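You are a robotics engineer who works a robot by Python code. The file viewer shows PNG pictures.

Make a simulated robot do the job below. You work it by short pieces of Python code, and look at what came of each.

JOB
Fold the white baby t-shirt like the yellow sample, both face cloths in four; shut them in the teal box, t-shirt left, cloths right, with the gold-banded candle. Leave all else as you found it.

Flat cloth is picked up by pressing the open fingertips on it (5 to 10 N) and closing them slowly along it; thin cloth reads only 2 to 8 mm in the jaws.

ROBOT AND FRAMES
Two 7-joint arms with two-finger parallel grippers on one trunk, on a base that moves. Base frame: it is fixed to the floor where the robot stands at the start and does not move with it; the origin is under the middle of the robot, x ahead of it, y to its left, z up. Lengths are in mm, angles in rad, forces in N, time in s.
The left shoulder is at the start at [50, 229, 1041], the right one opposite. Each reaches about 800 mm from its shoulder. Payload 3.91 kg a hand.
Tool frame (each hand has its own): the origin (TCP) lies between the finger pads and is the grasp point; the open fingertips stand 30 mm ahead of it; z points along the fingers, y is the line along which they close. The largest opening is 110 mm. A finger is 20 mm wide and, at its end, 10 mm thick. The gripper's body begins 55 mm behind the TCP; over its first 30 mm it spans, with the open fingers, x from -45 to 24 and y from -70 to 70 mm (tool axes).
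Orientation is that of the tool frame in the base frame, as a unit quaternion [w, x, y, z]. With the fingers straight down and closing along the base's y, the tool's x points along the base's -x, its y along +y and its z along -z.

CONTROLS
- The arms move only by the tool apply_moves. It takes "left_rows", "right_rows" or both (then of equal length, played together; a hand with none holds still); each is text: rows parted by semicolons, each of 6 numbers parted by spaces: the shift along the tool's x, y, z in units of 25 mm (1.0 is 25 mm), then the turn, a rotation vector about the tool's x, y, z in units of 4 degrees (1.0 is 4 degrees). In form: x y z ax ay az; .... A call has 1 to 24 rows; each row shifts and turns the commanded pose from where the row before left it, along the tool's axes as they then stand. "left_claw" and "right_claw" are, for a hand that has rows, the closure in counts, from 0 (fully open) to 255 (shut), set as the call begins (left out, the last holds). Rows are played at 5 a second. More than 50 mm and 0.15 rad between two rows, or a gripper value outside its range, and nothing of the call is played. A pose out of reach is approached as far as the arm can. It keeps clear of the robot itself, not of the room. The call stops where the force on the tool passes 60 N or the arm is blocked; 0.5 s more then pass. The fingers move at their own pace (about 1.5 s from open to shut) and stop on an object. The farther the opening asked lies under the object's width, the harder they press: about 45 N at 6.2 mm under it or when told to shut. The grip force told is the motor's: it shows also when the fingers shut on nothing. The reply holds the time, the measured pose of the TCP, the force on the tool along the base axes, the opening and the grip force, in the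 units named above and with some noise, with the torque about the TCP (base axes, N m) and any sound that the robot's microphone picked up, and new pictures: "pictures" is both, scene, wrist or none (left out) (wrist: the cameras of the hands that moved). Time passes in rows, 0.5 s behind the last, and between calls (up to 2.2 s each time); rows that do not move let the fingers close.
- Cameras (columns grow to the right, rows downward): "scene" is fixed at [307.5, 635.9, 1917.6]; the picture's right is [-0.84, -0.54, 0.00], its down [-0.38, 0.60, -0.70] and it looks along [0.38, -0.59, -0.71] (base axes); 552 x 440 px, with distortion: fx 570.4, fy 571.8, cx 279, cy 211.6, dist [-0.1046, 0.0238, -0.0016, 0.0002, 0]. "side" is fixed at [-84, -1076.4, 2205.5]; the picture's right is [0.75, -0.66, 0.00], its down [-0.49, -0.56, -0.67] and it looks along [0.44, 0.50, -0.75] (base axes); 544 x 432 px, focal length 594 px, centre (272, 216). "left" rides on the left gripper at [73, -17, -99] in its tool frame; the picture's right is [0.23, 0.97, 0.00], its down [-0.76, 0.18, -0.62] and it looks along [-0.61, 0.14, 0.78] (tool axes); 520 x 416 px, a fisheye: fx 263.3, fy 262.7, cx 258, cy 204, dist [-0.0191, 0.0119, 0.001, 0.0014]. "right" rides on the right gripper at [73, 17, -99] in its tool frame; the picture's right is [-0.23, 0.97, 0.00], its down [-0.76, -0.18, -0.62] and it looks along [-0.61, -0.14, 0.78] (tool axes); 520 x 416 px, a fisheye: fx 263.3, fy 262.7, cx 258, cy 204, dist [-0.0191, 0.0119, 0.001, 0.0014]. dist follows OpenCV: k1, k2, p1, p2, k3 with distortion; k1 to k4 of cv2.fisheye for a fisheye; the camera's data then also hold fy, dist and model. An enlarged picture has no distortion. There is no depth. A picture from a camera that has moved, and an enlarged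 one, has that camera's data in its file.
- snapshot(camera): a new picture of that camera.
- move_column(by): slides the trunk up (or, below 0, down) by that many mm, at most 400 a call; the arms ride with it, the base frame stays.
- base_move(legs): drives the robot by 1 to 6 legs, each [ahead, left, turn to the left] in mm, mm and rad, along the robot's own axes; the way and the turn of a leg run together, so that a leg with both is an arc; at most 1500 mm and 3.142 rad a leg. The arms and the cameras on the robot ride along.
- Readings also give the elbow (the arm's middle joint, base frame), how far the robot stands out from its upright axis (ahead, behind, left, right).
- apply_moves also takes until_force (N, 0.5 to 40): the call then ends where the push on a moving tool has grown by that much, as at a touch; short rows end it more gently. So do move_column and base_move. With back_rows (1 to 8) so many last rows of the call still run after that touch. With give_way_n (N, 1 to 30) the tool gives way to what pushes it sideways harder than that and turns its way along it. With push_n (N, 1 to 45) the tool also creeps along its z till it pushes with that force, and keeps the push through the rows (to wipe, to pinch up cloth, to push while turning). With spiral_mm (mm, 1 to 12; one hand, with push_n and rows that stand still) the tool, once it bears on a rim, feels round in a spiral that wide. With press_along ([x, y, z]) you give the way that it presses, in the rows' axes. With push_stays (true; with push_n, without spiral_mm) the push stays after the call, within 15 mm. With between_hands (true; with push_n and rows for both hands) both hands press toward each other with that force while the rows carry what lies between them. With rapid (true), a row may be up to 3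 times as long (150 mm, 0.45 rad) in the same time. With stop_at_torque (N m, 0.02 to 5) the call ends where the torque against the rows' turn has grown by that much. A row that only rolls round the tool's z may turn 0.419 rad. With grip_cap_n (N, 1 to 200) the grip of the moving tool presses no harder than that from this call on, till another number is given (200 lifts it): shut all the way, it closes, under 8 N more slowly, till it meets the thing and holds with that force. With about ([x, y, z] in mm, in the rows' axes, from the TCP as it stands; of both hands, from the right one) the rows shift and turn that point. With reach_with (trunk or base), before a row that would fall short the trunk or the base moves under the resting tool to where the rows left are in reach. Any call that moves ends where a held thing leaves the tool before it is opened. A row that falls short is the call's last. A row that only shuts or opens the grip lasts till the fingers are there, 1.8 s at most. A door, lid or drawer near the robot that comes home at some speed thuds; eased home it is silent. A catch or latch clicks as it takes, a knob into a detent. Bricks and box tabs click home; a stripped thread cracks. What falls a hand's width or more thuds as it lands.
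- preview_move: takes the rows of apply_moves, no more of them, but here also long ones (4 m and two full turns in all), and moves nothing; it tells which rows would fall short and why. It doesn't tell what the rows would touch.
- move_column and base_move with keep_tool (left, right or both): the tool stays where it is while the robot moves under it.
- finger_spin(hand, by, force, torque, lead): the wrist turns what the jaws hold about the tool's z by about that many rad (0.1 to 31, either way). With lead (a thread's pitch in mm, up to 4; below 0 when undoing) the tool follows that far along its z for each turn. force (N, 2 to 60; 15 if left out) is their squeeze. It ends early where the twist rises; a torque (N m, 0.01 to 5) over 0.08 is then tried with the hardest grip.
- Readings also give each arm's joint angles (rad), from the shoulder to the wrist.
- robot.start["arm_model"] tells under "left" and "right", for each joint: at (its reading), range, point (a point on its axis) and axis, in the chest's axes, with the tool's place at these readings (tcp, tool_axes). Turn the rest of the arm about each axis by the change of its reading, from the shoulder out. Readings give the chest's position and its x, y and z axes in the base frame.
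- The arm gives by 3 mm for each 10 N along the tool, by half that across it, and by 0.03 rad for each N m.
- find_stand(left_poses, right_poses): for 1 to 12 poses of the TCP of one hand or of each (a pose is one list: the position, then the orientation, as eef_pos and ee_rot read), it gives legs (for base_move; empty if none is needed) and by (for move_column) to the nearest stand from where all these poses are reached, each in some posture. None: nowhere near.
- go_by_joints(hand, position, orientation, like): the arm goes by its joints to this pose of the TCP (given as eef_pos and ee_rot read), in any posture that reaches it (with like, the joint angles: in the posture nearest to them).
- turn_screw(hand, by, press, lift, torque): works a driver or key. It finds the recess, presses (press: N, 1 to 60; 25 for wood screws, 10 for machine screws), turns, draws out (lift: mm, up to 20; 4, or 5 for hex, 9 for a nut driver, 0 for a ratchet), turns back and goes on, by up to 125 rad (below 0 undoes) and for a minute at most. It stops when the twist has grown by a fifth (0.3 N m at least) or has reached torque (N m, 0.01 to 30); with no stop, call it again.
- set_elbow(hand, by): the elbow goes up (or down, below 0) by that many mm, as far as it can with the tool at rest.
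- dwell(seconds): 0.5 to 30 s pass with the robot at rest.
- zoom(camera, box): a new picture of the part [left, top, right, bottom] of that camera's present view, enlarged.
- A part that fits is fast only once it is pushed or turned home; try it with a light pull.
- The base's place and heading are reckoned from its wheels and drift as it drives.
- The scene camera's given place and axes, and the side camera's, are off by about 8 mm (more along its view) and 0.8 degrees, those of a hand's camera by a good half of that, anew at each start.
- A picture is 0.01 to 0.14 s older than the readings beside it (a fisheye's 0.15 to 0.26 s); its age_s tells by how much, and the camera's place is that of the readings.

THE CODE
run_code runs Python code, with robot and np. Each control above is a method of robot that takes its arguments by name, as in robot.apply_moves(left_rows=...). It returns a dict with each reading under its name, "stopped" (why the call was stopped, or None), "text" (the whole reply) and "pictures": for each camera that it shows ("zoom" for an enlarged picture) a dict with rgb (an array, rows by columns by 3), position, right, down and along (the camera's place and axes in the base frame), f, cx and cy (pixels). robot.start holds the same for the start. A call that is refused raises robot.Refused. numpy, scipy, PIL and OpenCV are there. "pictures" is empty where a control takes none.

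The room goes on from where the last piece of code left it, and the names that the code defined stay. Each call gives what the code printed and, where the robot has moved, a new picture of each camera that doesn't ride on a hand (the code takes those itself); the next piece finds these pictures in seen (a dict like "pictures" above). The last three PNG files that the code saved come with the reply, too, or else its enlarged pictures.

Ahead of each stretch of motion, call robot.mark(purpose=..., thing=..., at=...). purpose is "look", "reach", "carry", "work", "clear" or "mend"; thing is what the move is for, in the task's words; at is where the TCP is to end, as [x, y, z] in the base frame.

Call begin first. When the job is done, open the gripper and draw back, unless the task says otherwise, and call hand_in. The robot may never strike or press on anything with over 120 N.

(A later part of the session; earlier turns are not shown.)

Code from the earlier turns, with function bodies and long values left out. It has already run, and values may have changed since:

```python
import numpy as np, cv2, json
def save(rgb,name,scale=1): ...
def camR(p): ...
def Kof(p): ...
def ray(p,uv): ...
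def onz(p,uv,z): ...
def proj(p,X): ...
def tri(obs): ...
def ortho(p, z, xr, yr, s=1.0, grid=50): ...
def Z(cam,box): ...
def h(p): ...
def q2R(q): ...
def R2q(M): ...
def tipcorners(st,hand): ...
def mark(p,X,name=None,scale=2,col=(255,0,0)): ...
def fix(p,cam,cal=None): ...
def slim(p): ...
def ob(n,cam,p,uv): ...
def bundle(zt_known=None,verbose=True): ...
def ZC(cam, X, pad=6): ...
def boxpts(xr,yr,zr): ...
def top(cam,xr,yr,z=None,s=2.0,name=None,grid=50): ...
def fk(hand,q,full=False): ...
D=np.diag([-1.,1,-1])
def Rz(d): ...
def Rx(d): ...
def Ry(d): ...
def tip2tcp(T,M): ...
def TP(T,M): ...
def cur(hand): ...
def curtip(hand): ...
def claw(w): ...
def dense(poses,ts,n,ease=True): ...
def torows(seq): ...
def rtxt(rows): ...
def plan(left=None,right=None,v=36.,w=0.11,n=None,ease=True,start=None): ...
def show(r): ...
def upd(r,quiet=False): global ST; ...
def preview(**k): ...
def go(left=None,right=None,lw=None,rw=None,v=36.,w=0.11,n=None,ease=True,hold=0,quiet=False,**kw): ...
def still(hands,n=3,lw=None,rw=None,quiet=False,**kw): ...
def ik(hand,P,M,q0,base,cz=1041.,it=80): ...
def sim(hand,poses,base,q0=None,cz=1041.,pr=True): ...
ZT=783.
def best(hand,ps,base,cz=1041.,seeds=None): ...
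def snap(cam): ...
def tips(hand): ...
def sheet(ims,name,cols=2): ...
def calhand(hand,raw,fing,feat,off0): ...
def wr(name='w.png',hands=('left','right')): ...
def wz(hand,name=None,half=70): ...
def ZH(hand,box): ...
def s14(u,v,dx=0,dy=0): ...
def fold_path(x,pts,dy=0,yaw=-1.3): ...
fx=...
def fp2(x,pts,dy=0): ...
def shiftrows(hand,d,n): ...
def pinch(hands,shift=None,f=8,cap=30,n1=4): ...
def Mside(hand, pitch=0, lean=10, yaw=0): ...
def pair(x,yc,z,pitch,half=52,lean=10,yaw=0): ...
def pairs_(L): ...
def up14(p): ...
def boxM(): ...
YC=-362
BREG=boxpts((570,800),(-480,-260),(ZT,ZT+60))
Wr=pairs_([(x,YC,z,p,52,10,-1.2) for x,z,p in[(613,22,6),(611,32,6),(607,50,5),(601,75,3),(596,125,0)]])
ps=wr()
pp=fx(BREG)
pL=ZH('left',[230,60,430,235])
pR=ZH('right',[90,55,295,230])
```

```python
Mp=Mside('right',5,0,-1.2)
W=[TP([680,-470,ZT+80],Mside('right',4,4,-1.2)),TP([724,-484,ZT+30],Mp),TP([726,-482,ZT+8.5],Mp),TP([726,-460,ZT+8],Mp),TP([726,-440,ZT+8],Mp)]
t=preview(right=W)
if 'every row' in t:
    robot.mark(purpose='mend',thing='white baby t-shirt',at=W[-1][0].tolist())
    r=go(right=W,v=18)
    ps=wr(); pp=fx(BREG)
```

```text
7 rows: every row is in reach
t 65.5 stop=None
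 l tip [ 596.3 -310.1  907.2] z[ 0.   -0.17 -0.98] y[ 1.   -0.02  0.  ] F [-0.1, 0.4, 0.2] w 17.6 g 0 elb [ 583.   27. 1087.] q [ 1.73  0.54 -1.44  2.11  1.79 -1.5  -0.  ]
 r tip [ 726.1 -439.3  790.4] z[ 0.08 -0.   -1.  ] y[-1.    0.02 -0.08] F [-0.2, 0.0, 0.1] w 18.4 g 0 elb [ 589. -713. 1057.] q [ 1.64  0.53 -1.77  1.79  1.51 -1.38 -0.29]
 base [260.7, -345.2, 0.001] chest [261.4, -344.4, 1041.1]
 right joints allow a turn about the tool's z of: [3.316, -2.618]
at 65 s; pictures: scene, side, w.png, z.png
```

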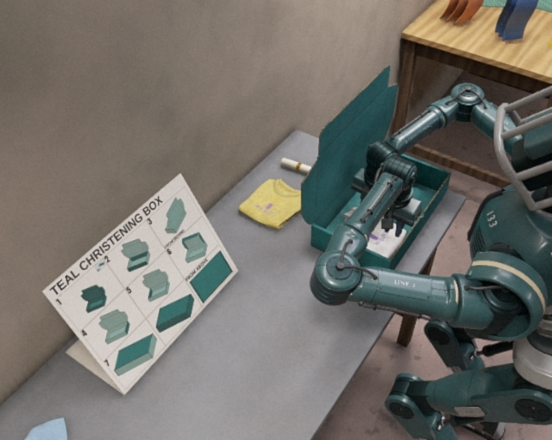

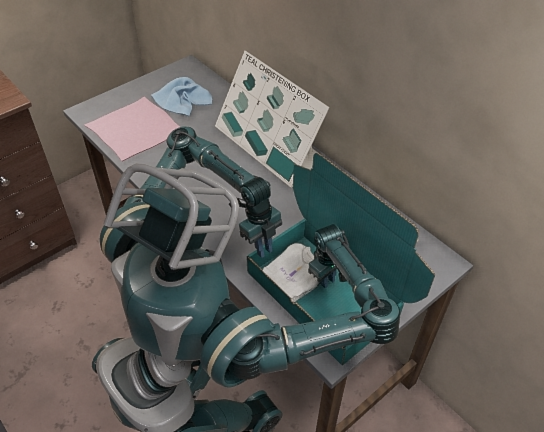

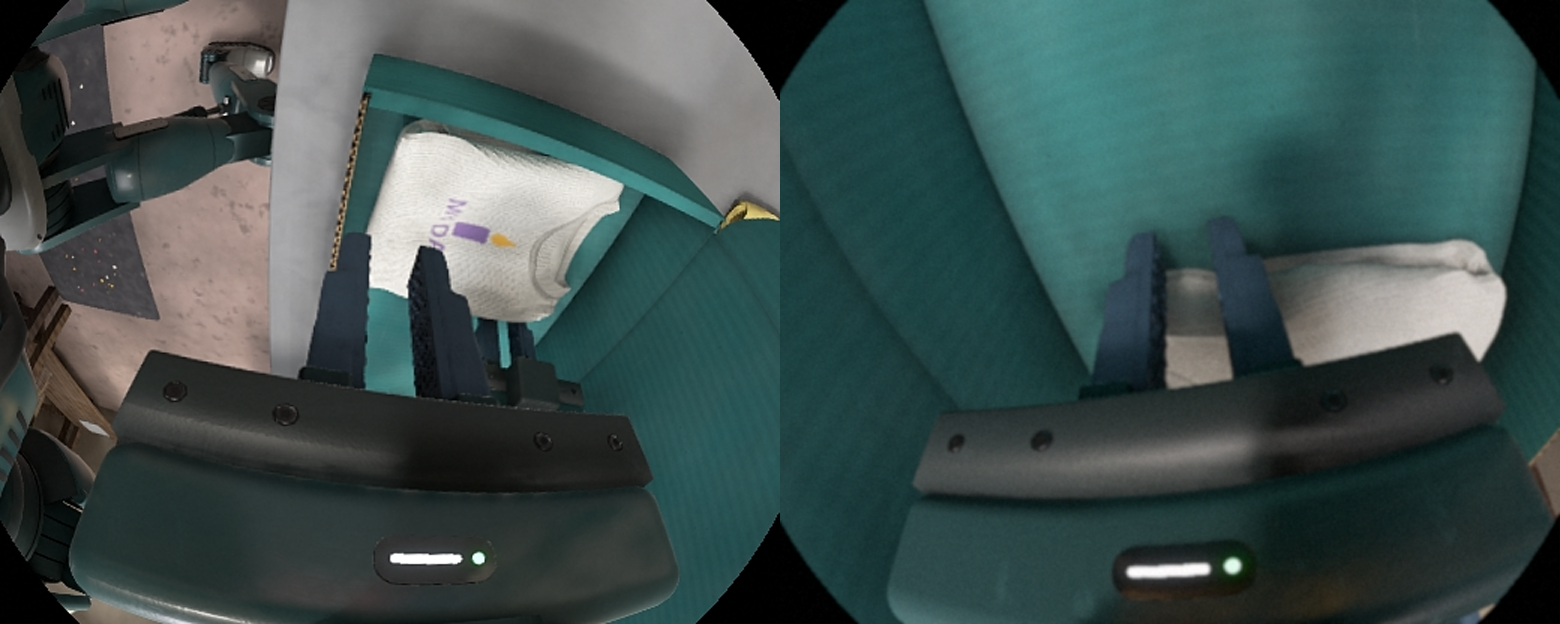

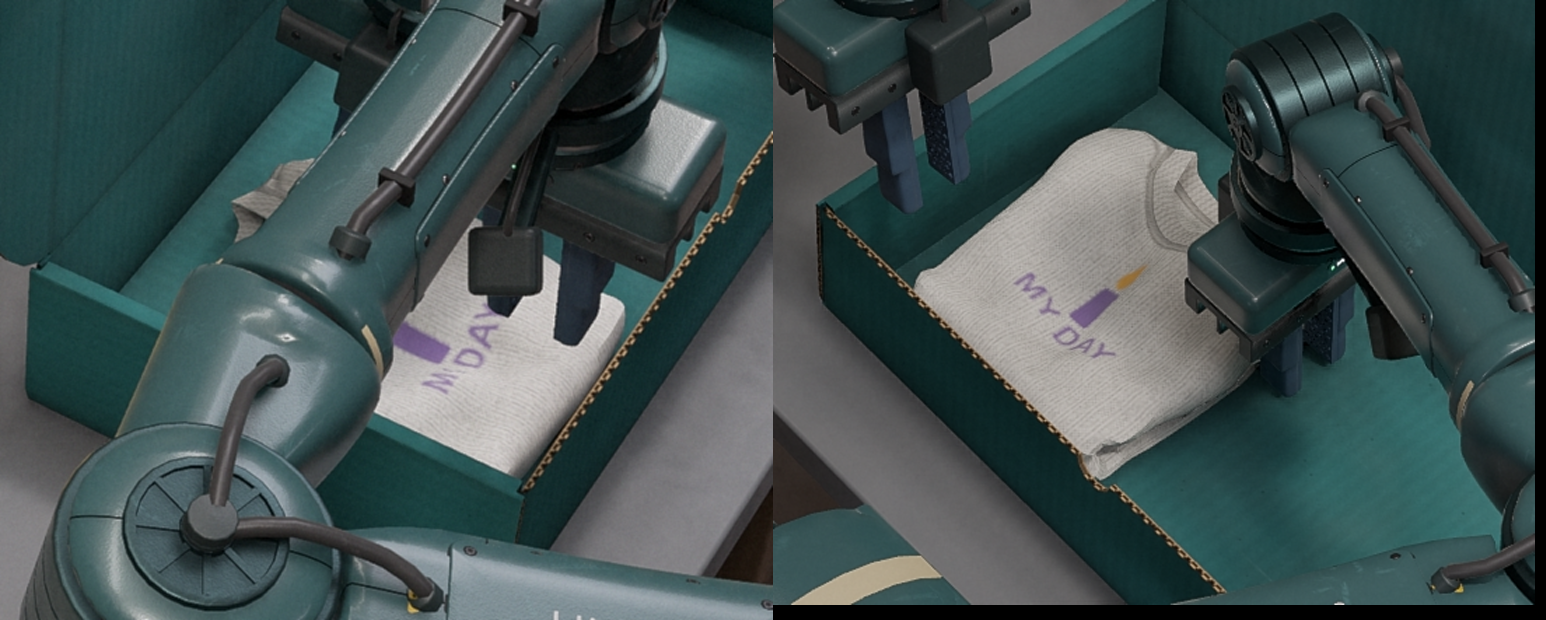

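```python
Rw=[TP([724,-456,ZT+16],Mp),TP([700,-462,ZT+85],Rz(80)@D),TP([630,-450,ZT+118],Rz(42)@D),TP([560,-415,ZT+120],D)]
Lw=[TP([600,-305,ZT+125],Rz(-3)@Mside('left',0,9)),TP([620,-285,ZT+125],Rz(-72)@Rx(0)@D),TP([665,-262,ZT+123],Rz(-38)@D),TP([715,-248,ZT+120],D)]
t=preview(left=Lw,right=Rw)
if 'every row' in t:
    robot.mark(purpose='clear',thing='white baby t-shirt',at=Rw[-1][0].tolist())
    r=go(left=Lw,right=Rw,lw=44,rw=44,w=0.125,quiet=True)
    robot.mark(purpose='reach',thing='pink face cloth',at=[750,527,ZT+150])
    r=upd(robot.base_move(legs=[[34,775,0]]))
    ps=wr(); pp=fx(BREG)
    sheet([ortho(p,ZT+18,(560,810),(-480,-240),2.4) for p in(pp[0],pp[1])],'a.png',cols=3)
```

```text
17 rows: every row is in reach
t 76.3 stop=None
 l tip [753.2 530.2 902. ] z[-0.  0. -1.] y[ 0.  1. -0.] F [0.2, 0.2, -0.1] w 43.6 g 0 elb [ 619.  799. 1110.] q [ 1.83  0.52 -1.65  1.69  1.8  -1.6   1.17]
 r tip [597.1 364.  902.6] z[-0. -0. -1.] y[ 0.01  1.   -0.  ] F [0.0, -0.1, 0.1] w 44.4 g 0 elb [ 601.   66. 1155.] q [ 2.    0.53 -1.68  2.25  1.94 -1.43  1.67]
 base [299.8, 435.1, 0.004] chest [298.8, 434.8, 1040.7]
at 76 s; pictures: scene, side, w.png, z.png, a.png
```

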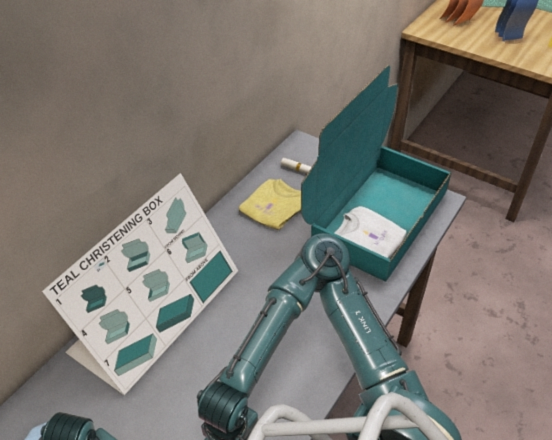

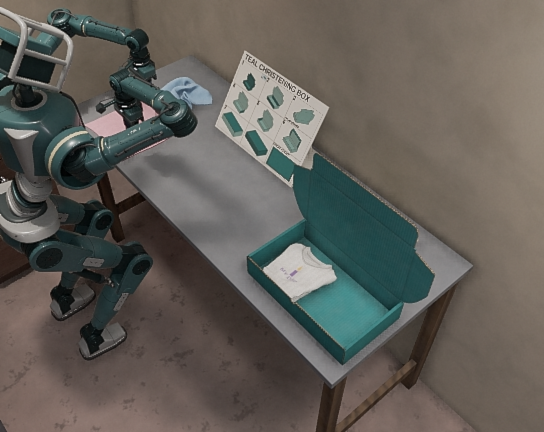

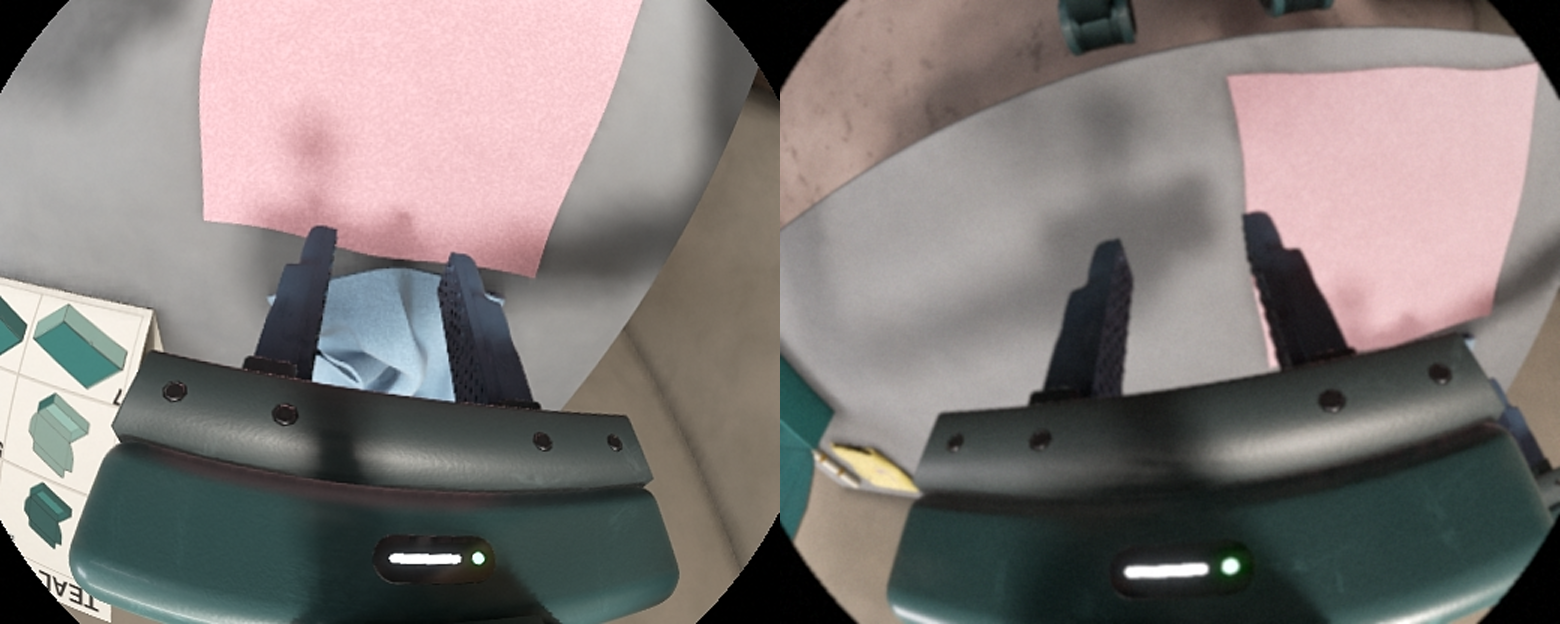

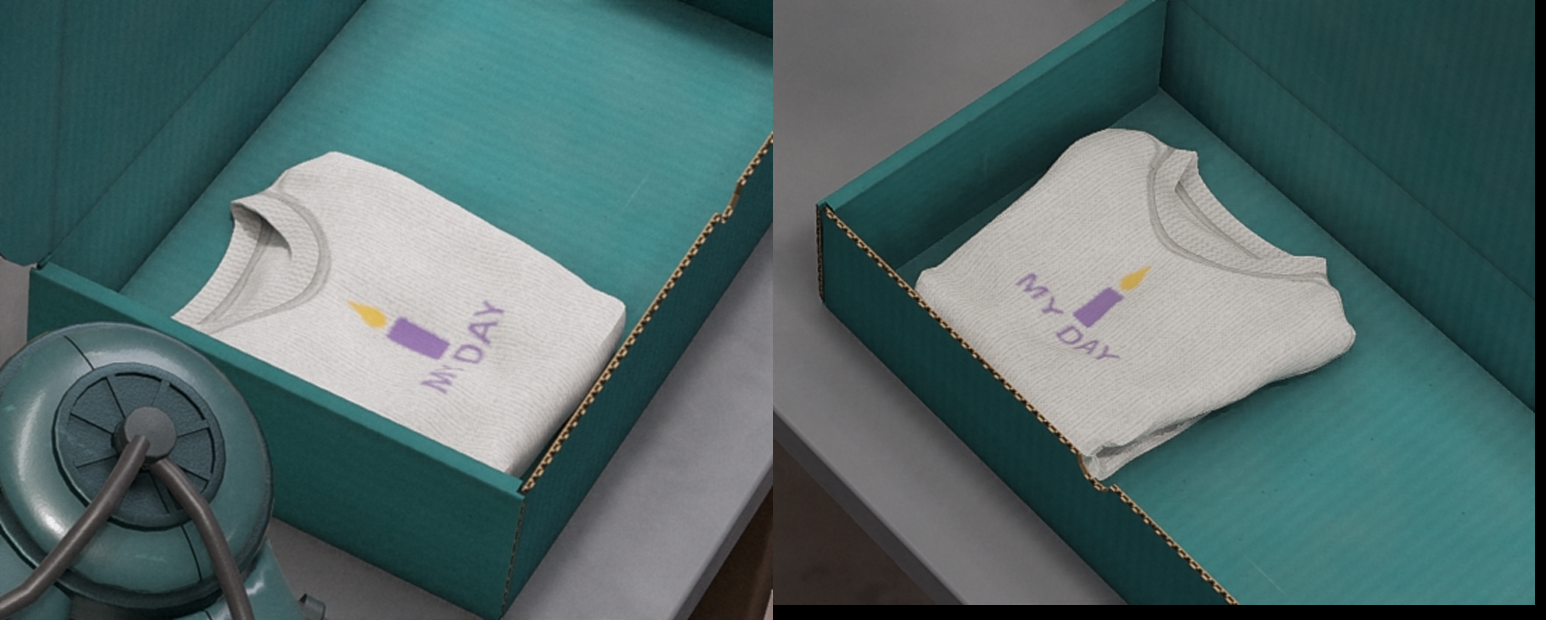

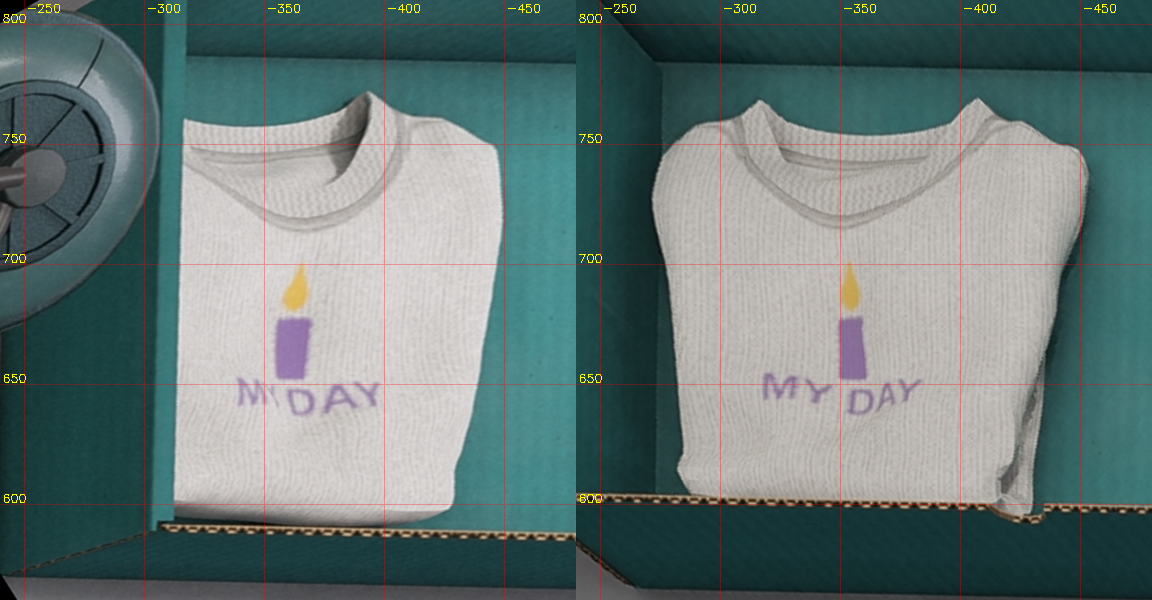

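```python
XP,YP=(510,900),(340,720)
sheet([ortho(p,ZT+4,XP,YP,2) for p in(ps['left'],ps['right'])],'a.png')
f15=lambda u,v,dx=0:((u-dx+.5)/1.5-.5,(v+.5)/1.5-.5)
print('L',onz(ps['left'],[f15(204,219),f15(536,277)],ZT+4))
print('R',onz(ps['right'],[f15(1227,76,780),f15(1540,64,780),f15(1490,316,780)],ZT+4))
pblue2=ZH('left',[160,160,360,290]); save(pblue2['rgb'],'b.png',1.6)
```

```text
L [[813.52073991 405.16472828 787.        ]
 [809.78804695 661.93723174 787.        ]]
R [[553.4555574  404.84637444 787.        ]
 [551.79060531 665.06359134 787.        ]
 [812.5882874  662.41496981 787.        ]]
at 76 s; pictures: a.png, b.png
```

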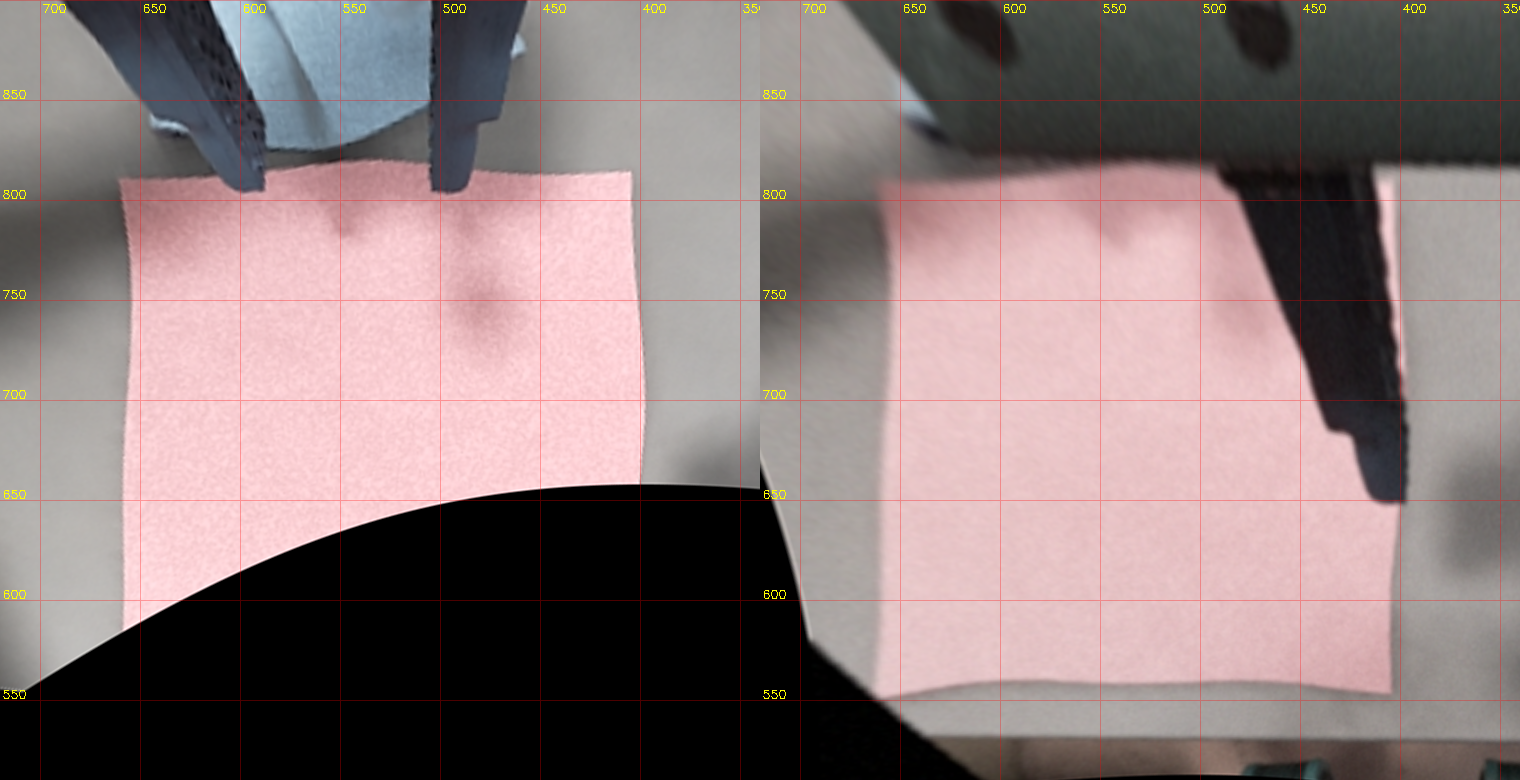

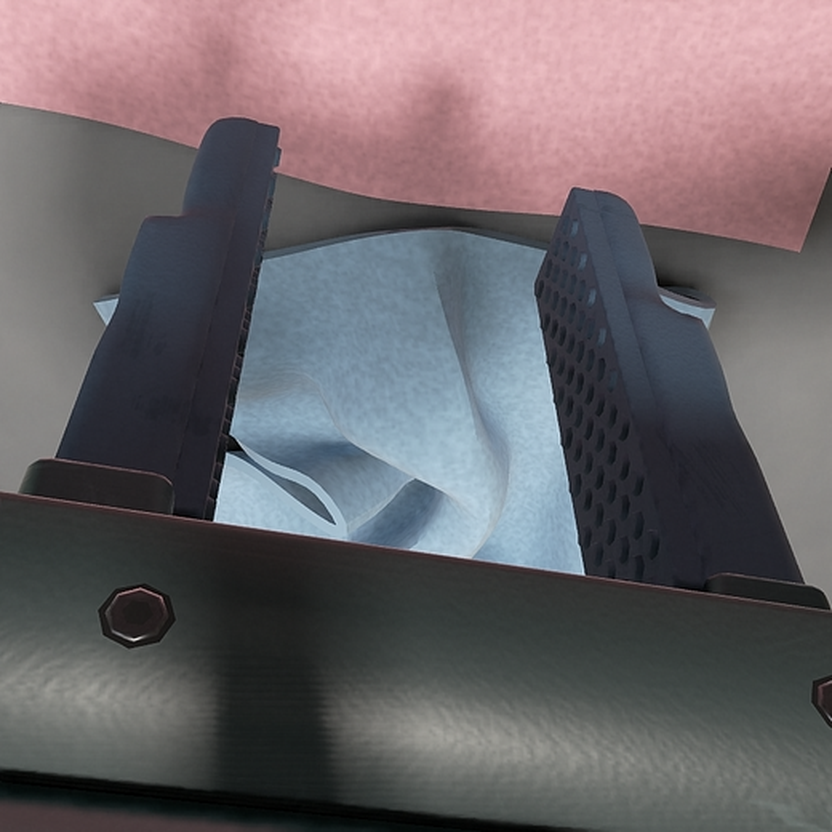

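```python
def fp(x,pts,dy=0,yaw=0): return [TP([x,y+dy,ZT+z],Rz(yaw)@Rx(t)@D) for y,z,t in pts]
upP=[(531,60,8),(531,130,22)]; dnP=[(520,108,25),(480,76,28),(440,40,30),(415,19,32),(404,12,32)]
t=preview(left=fp(804,[(531,50,0),(531,2,0)]+upP+dnP+[(385,40,28)]),right=fp(573,[(520,55,0),(531,2,0)]+upP+dnP+[(385,40,28)],2))
if 'every row' in t:
    robot.mark(purpose='reach',thing='pink face cloth',at=[804,531,ZT+33])
    r=go(left=fp(803,[(531,50,0),(531,10,0)]),right=fp(573,[(520,55,0),(531,12,0)],2),v=30,quiet=True)
    robot.mark(purpose='work',thing='pink face cloth',at=[804,531,ZT+33])
    r=pinch(['left','right'],None,f=8)
    ps=wr(); sheet([cv2.resize(wz(hd)['rgb'],None,fx=1.5,fy=1.5) for hd in('left','right')],'z.png')
```

```text
17 rows: every row is in reach
touch [([802.6, 530.4, 784.9], [-1.5, 1.7, 8.1]), ([573.0, 533.1, 786.2], [0.4, -0.7, 5.6])]
t 82.5 stop=None
 l tip [802.9 530.2 784.9] z[ 0.   -0.01 -1.  ] y[ 0.    1.   -0.01] F [-1.2, 1.4, 7.7] w 4.4 g 28 elb [ 637.  778. 1051.] q [ 1.62  0.44 -1.75  1.49  1.63 -1.41  1.04]
 r tip [573.  533.  785.8] z[ 0.  0. -1.] y[0. 1. 0.] F [-0.1, -1.3, 7.3] w 4.4 g 27 elb [ 647.  263. 1106.] q [ 1.8  -0.12 -1.85  1.87  1.71 -1.21  1.93]
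 base [299.8, 434.9, 0.004] chest [297.9, 434.1, 1040.7]
 left joints allow a turn about the tool's z of: [4.014, -1.92] | right joints allow a turn about the tool's z of: [1.047, -4.887]
at 83 s; pictures: scene, side, w.png, z.png
```

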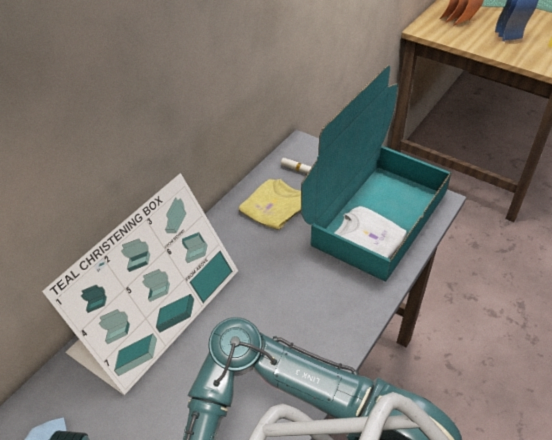

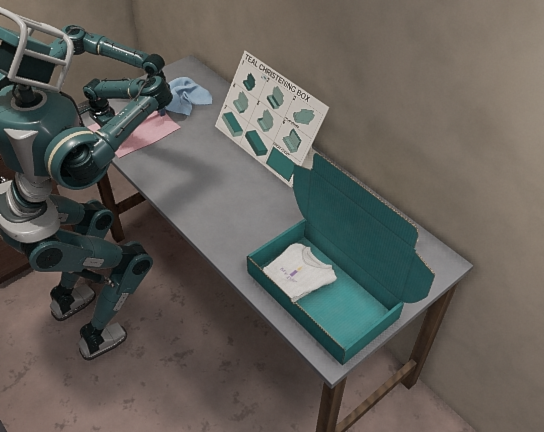

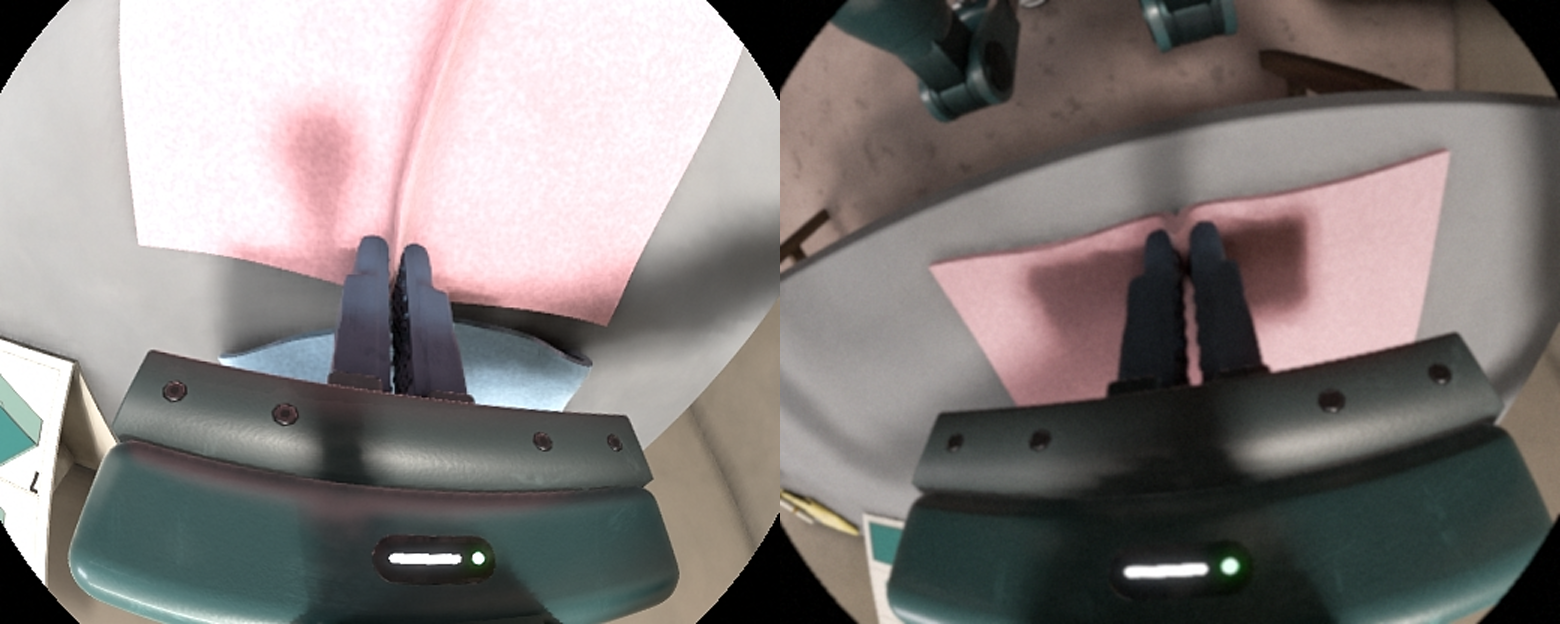

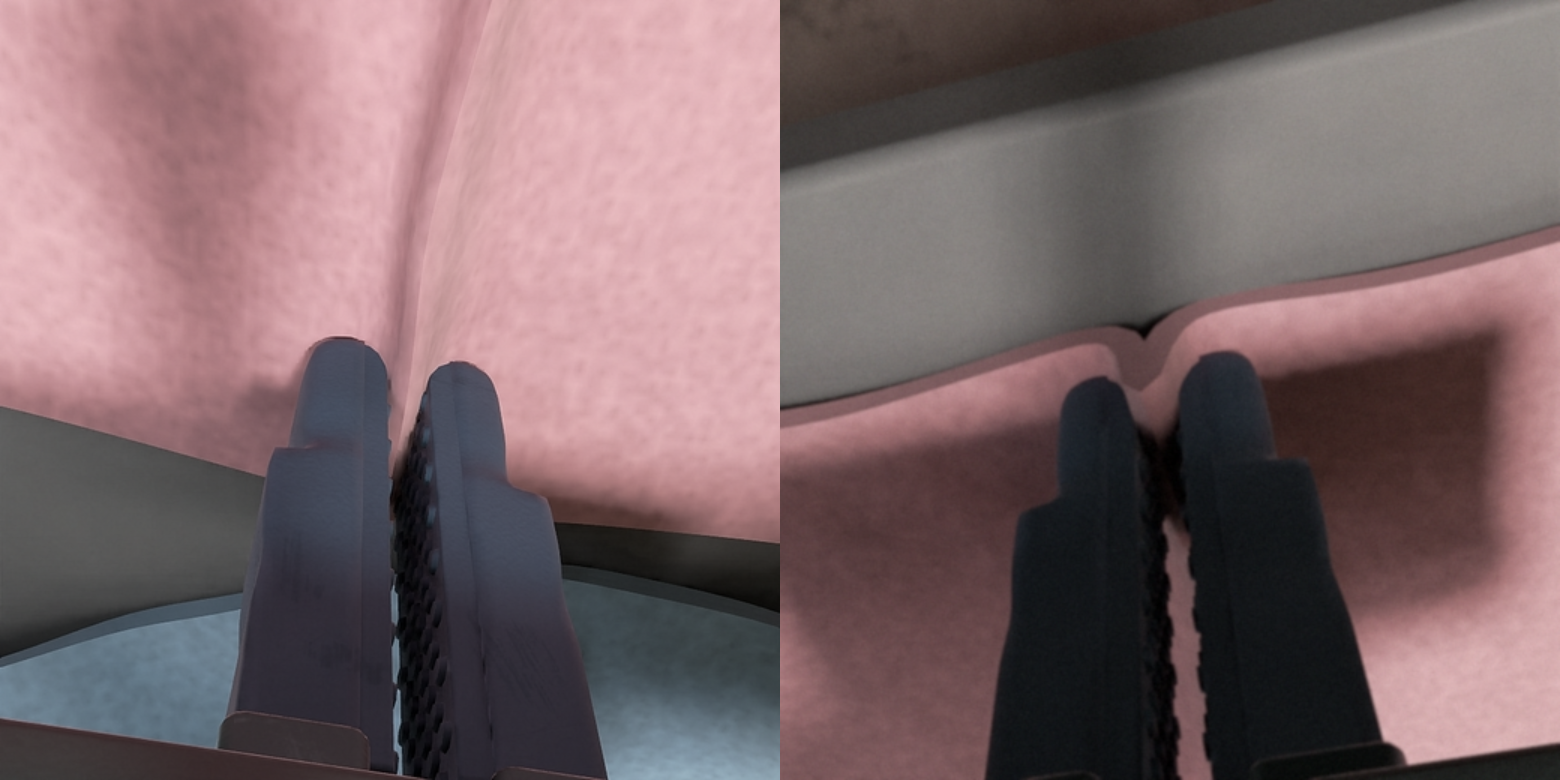

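```python
print('L',onz(ps['left'],[f15(138,245),f15(608,325)],ZT+4)); print('R',onz(ps['right'],[f15(930,266,780),f15(1449,152,780)],ZT+4))
upP=[(531,60,8),(533,132,20)]
robot.mark(purpose='work',thing='pink face cloth',at=fp(803,upP)[-1][0].tolist())
r=go(left=fp(802,upP),right=fp(572,upP,2),v=20)
ps=wr(); pp=fx(boxpts((550,830),(480,580),(ZT,ZT+130)),cams=('side',))
```

```text
L [[815.15009769 422.64183163 787.        ]
 [811.07421968 641.19549776 787.        ]]
R [[553.30606026 425.35611589 787.        ]
 [551.12908364 643.61032071 787.        ]]
t 84.4 stop=None
 l tip [801.7 532.2 910.9] z[ 0.    0.34 -0.94] y[0.   0.94 0.34] F [-1.2, -0.5, -0.1] w 4.0 g 27 elb [ 641.  711. 1133.] q [ 1.89  0.22 -1.8   1.33  1.74 -1.8   1.06]
 r tip [572.  534.1 912.2] z[-0.    0.34 -0.94] y[-0.    0.94  0.34] F [0.7, 0.0, 0.7] w 4.4 g 26 elb [ 639.  169. 1145.] q [ 1.91  0.18 -1.58  2.08  1.78 -1.13  1.91]
 base [299.8, 434.9, 0.004] chest [298.5, 434.5, 1041.3]
 left joints allow a turn about the tool's z of: [4.014, -1.92] | right joints allow a turn about the tool's z of: [1.745, -4.887]
at 85 s; pictures: scene, side, w.png, z.png
```

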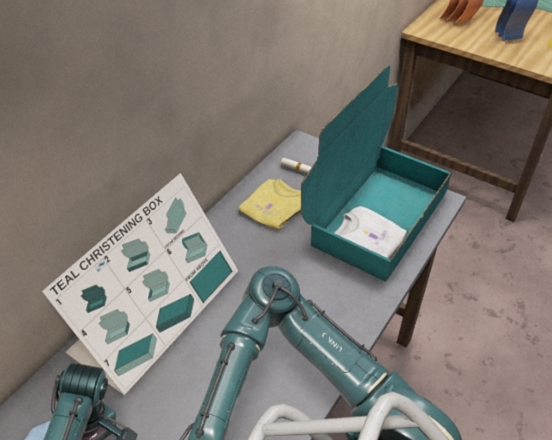

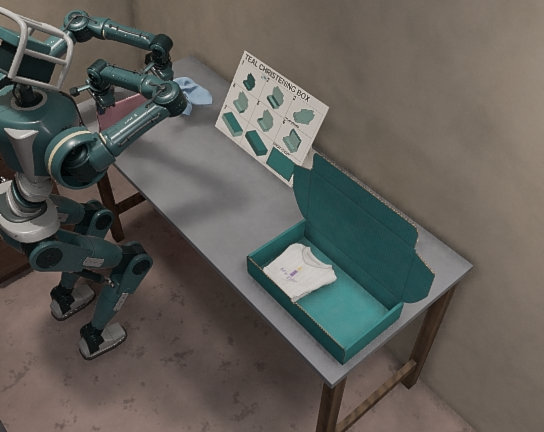

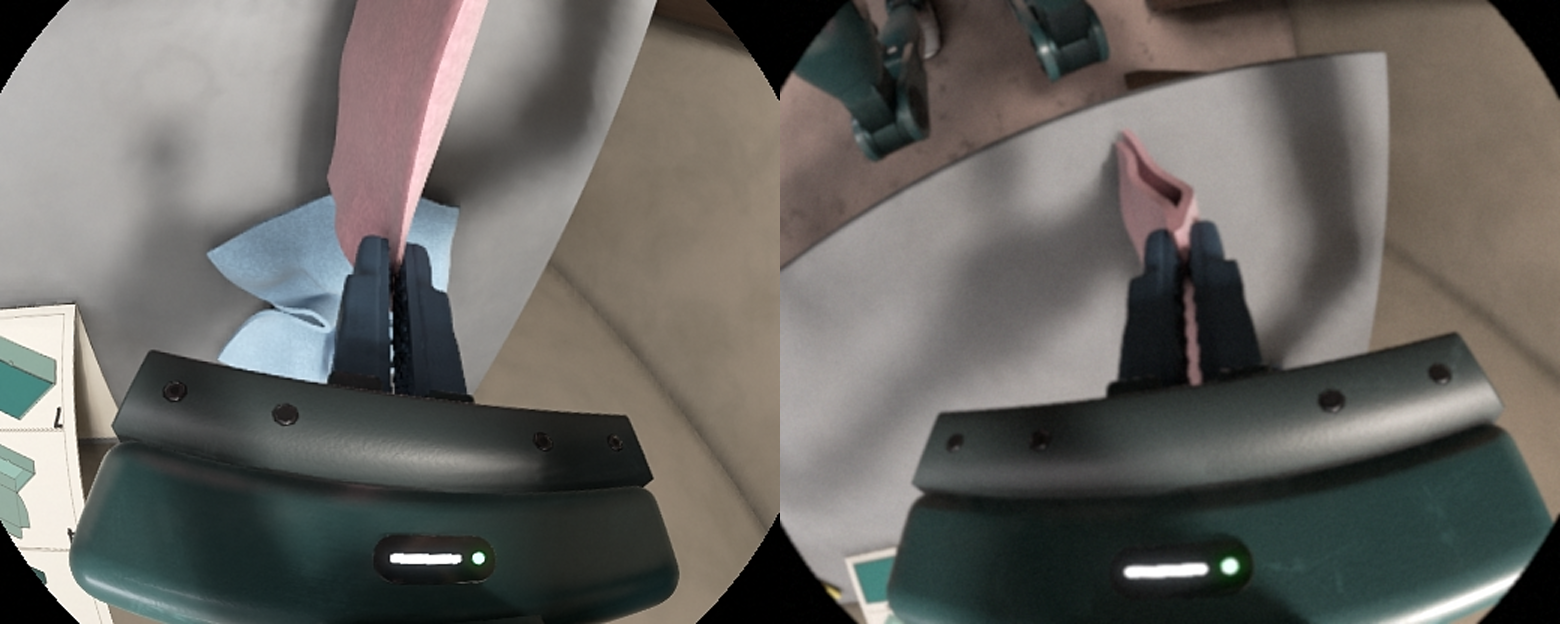

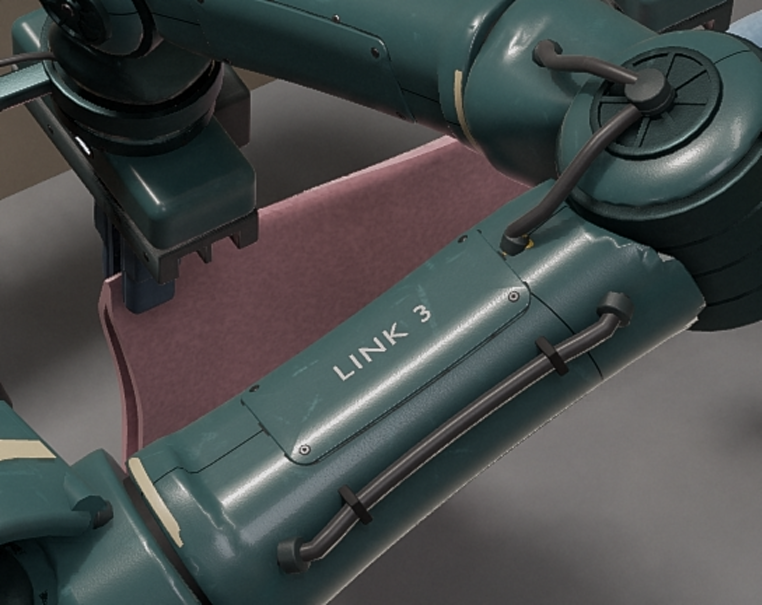

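```python
dnP=[(520,108,24),(480,76,28),(440,42,30),(414,22,32),(402,14,32)]
robot.mark(purpose='work',thing='pink face cloth',at=fp(802,dnP)[-1][0].tolist())
r=go(left=fp(802,dnP),right=fp(572,dnP,2),v=16)
ps=wr(); pp=fx(boxpts((550,830),(380,530),(ZT,)))
sheet([ortho(p,ZT+8,(520,860),(340,560),2) for p in(ps['left'],ps['right'],pp[1])],'a.png',cols=3)
```

```text
t 87.8 stop=None
 l tip [801.8 403.3 796.3] z[-0.    0.53 -0.85] y[0.   0.85 0.53] F [-0.9, 0.5, 0.6] w 4.0 g 28 elb [ 626.  523. 1038.] q [ 1.58 -0.41 -1.94  0.62  1.59 -1.84  0.98]
 r tip [572.  404.8 795.7] z[ 0.    0.54 -0.84] y[-0.    0.84  0.54] F [0.4, -0.3, 2.4] w 4.4 g 27 elb [ 577.   -5. 1047.] q [ 1.62  0.81 -1.91  2.47  1.28 -0.79  1.72]
 base [299.8, 435.0, 0.004] chest [298.5, 434.6, 1041.3]
 left joints allow a turn about the tool's z of: [3.84, -1.92] | right joints allow a turn about the tool's z of: [1.396, -5.585]
at 88 s; pictures: scene, side, w.png, z.png, a.png
```

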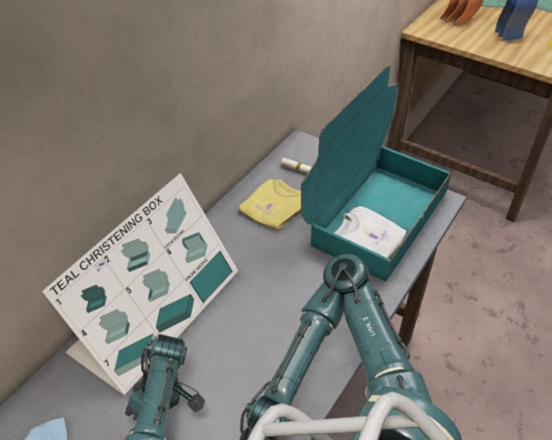

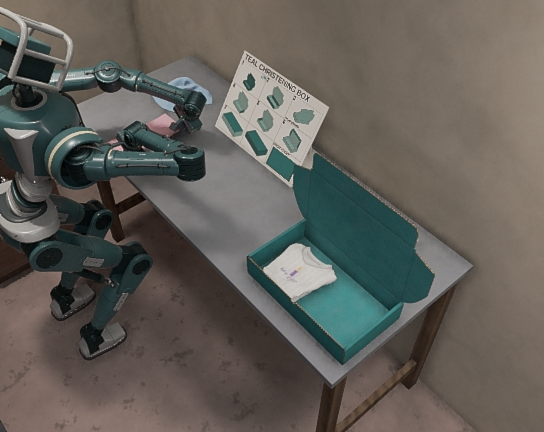

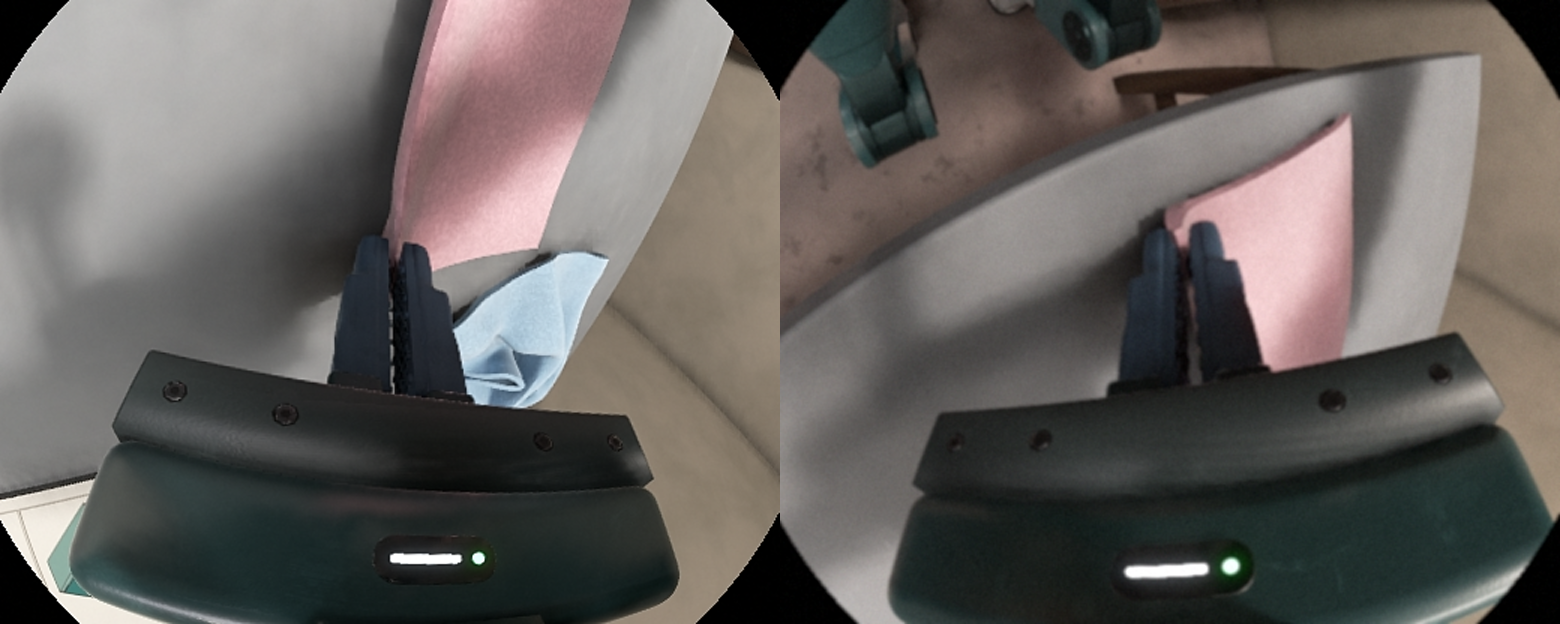

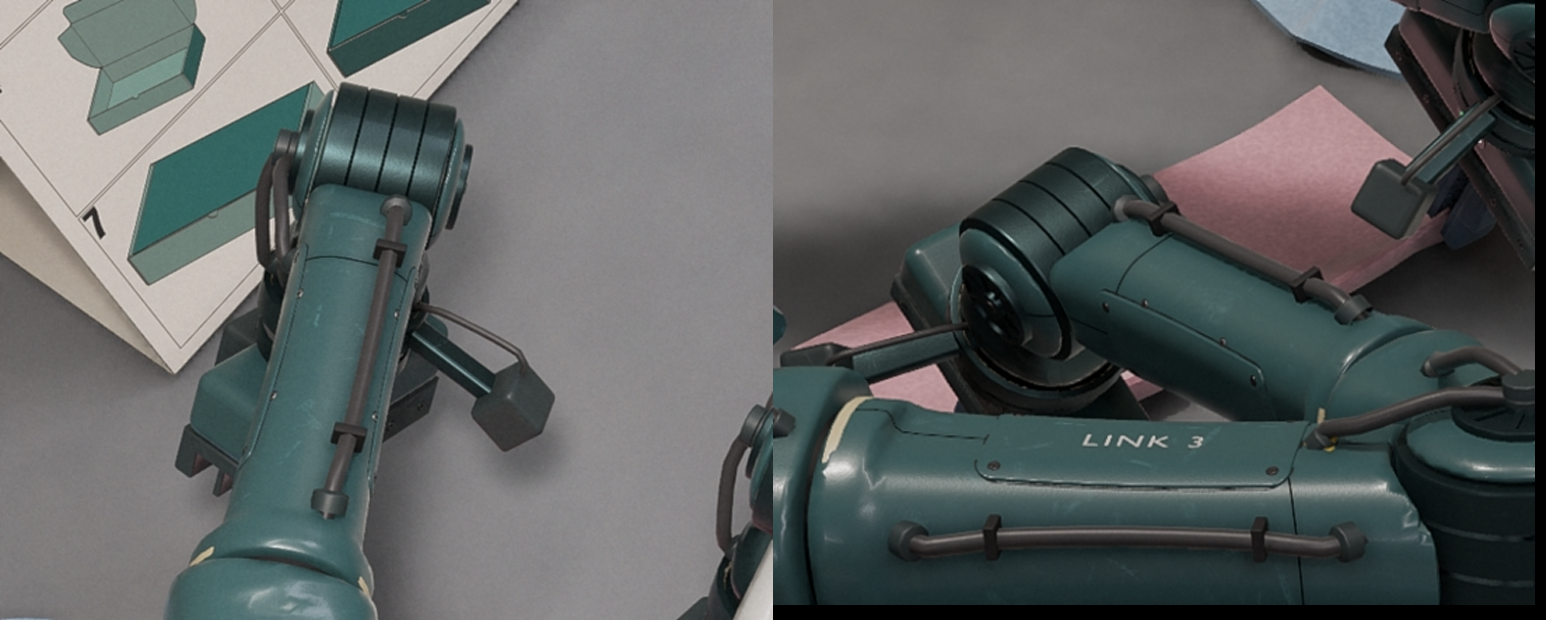

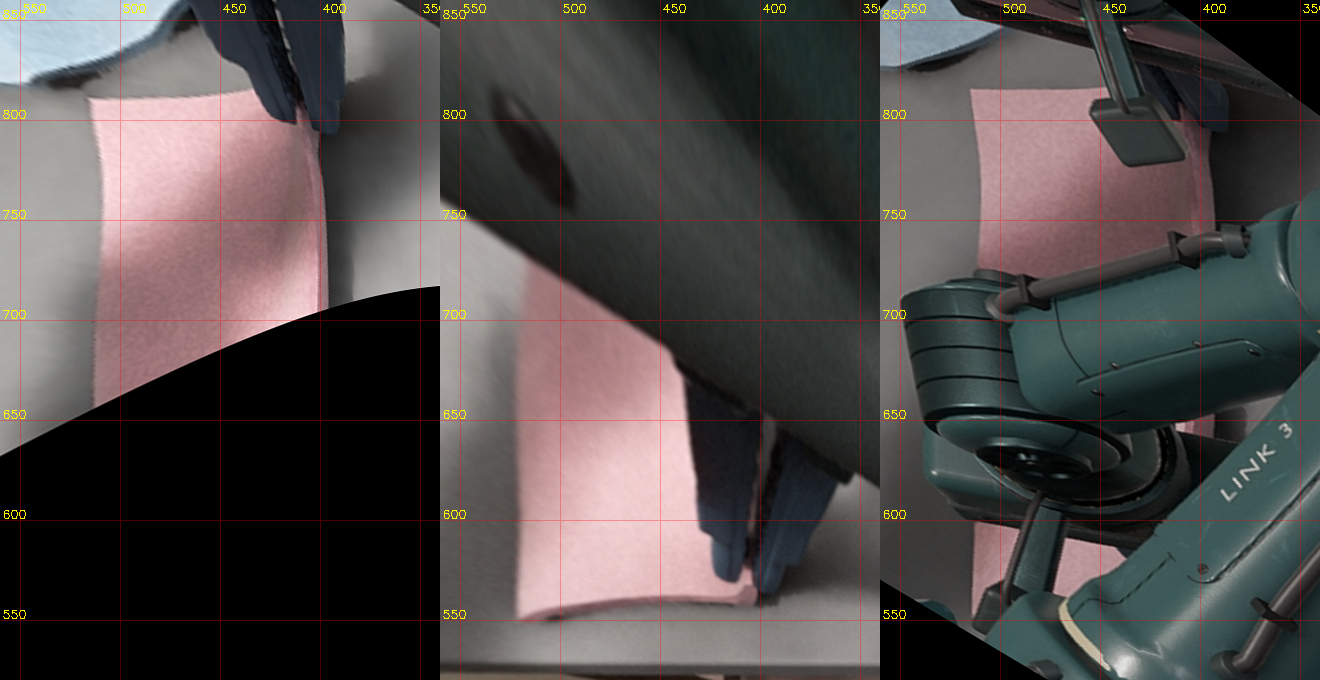

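```python
rel=[(400,18,31),(395,26,27),(388,42,20)]
Lw=[TP([785,430,ZT+75],Rz(-28)@D),TP([715,500,ZT+70],Rz(-78)@D),TP([686,500,ZT+45],Mside('left',0,8))]
Rw=[TP([580,375,ZT+68],Rz(25)@Rx(10)@D),TP([645,378,ZT+68],Rx(8)@Rz(75)@D),TP([686,400,ZT+45],Mside('right',0,8))]
t=preview(left=fp(802,rel)+Lw+[TP([686,497,ZT+3],Mside('left',0,8))],right=fp(572,rel,2)+Rw+[TP([686,404,ZT+3],Mside('right',0,8))])
if 'every row' in t:
    robot.mark(purpose='clear',thing='pink face cloth',at=fp(802,rel)[-1][0].tolist())
    r=go(left=fp(802,rel),right=fp(572,rel,2),lw=17,rw=17,n=4,quiet=True)
    robot.mark(purpose='reach',thing='pink face cloth',at=Lw[-1][0].tolist())
    r=go(left=Lw,right=Rw,lw=50,rw=50,w=0.125)
    ps=wr()
    sheet([ortho(p,ZT+8,(520,860),(340,560),2.4) for p in(ps['left'],ps['right'])],'a.png',cols=3)
```

```text
19 rows: every row is in reach
t 92.7 stop=None
 l tip [685.3 500.5 828.4] z[ 0.   -0.14 -0.99] y[1. 0. 0.] F [0.2, -0.1, 0.4] w 50.4 g 0 elb [ 614.  824. 1046.] q [ 1.59  0.61 -1.58  2.01  1.61 -1.43 -0.17]
 r tip [686.2 400.1 827.4] z[-0.01  0.14 -0.99] y[-1.   -0.    0.01] F [-0.1, -0.2, 0.3] w 50.4 g 0 elb [ 628.   78. 1088.] q [ 1.75  0.49 -1.76  1.97  1.7  -1.27 -0.12]
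 base [299.8, 434.9, 0.004] chest [298.4, 434.3, 1041.0]
 left joints allow a turn about the tool's z of: [2.793, -3.142] | right joints allow a turn about the tool's z of: [3.142, -2.793]
at 93 s; pictures: scene, side, w.png, a.png
```

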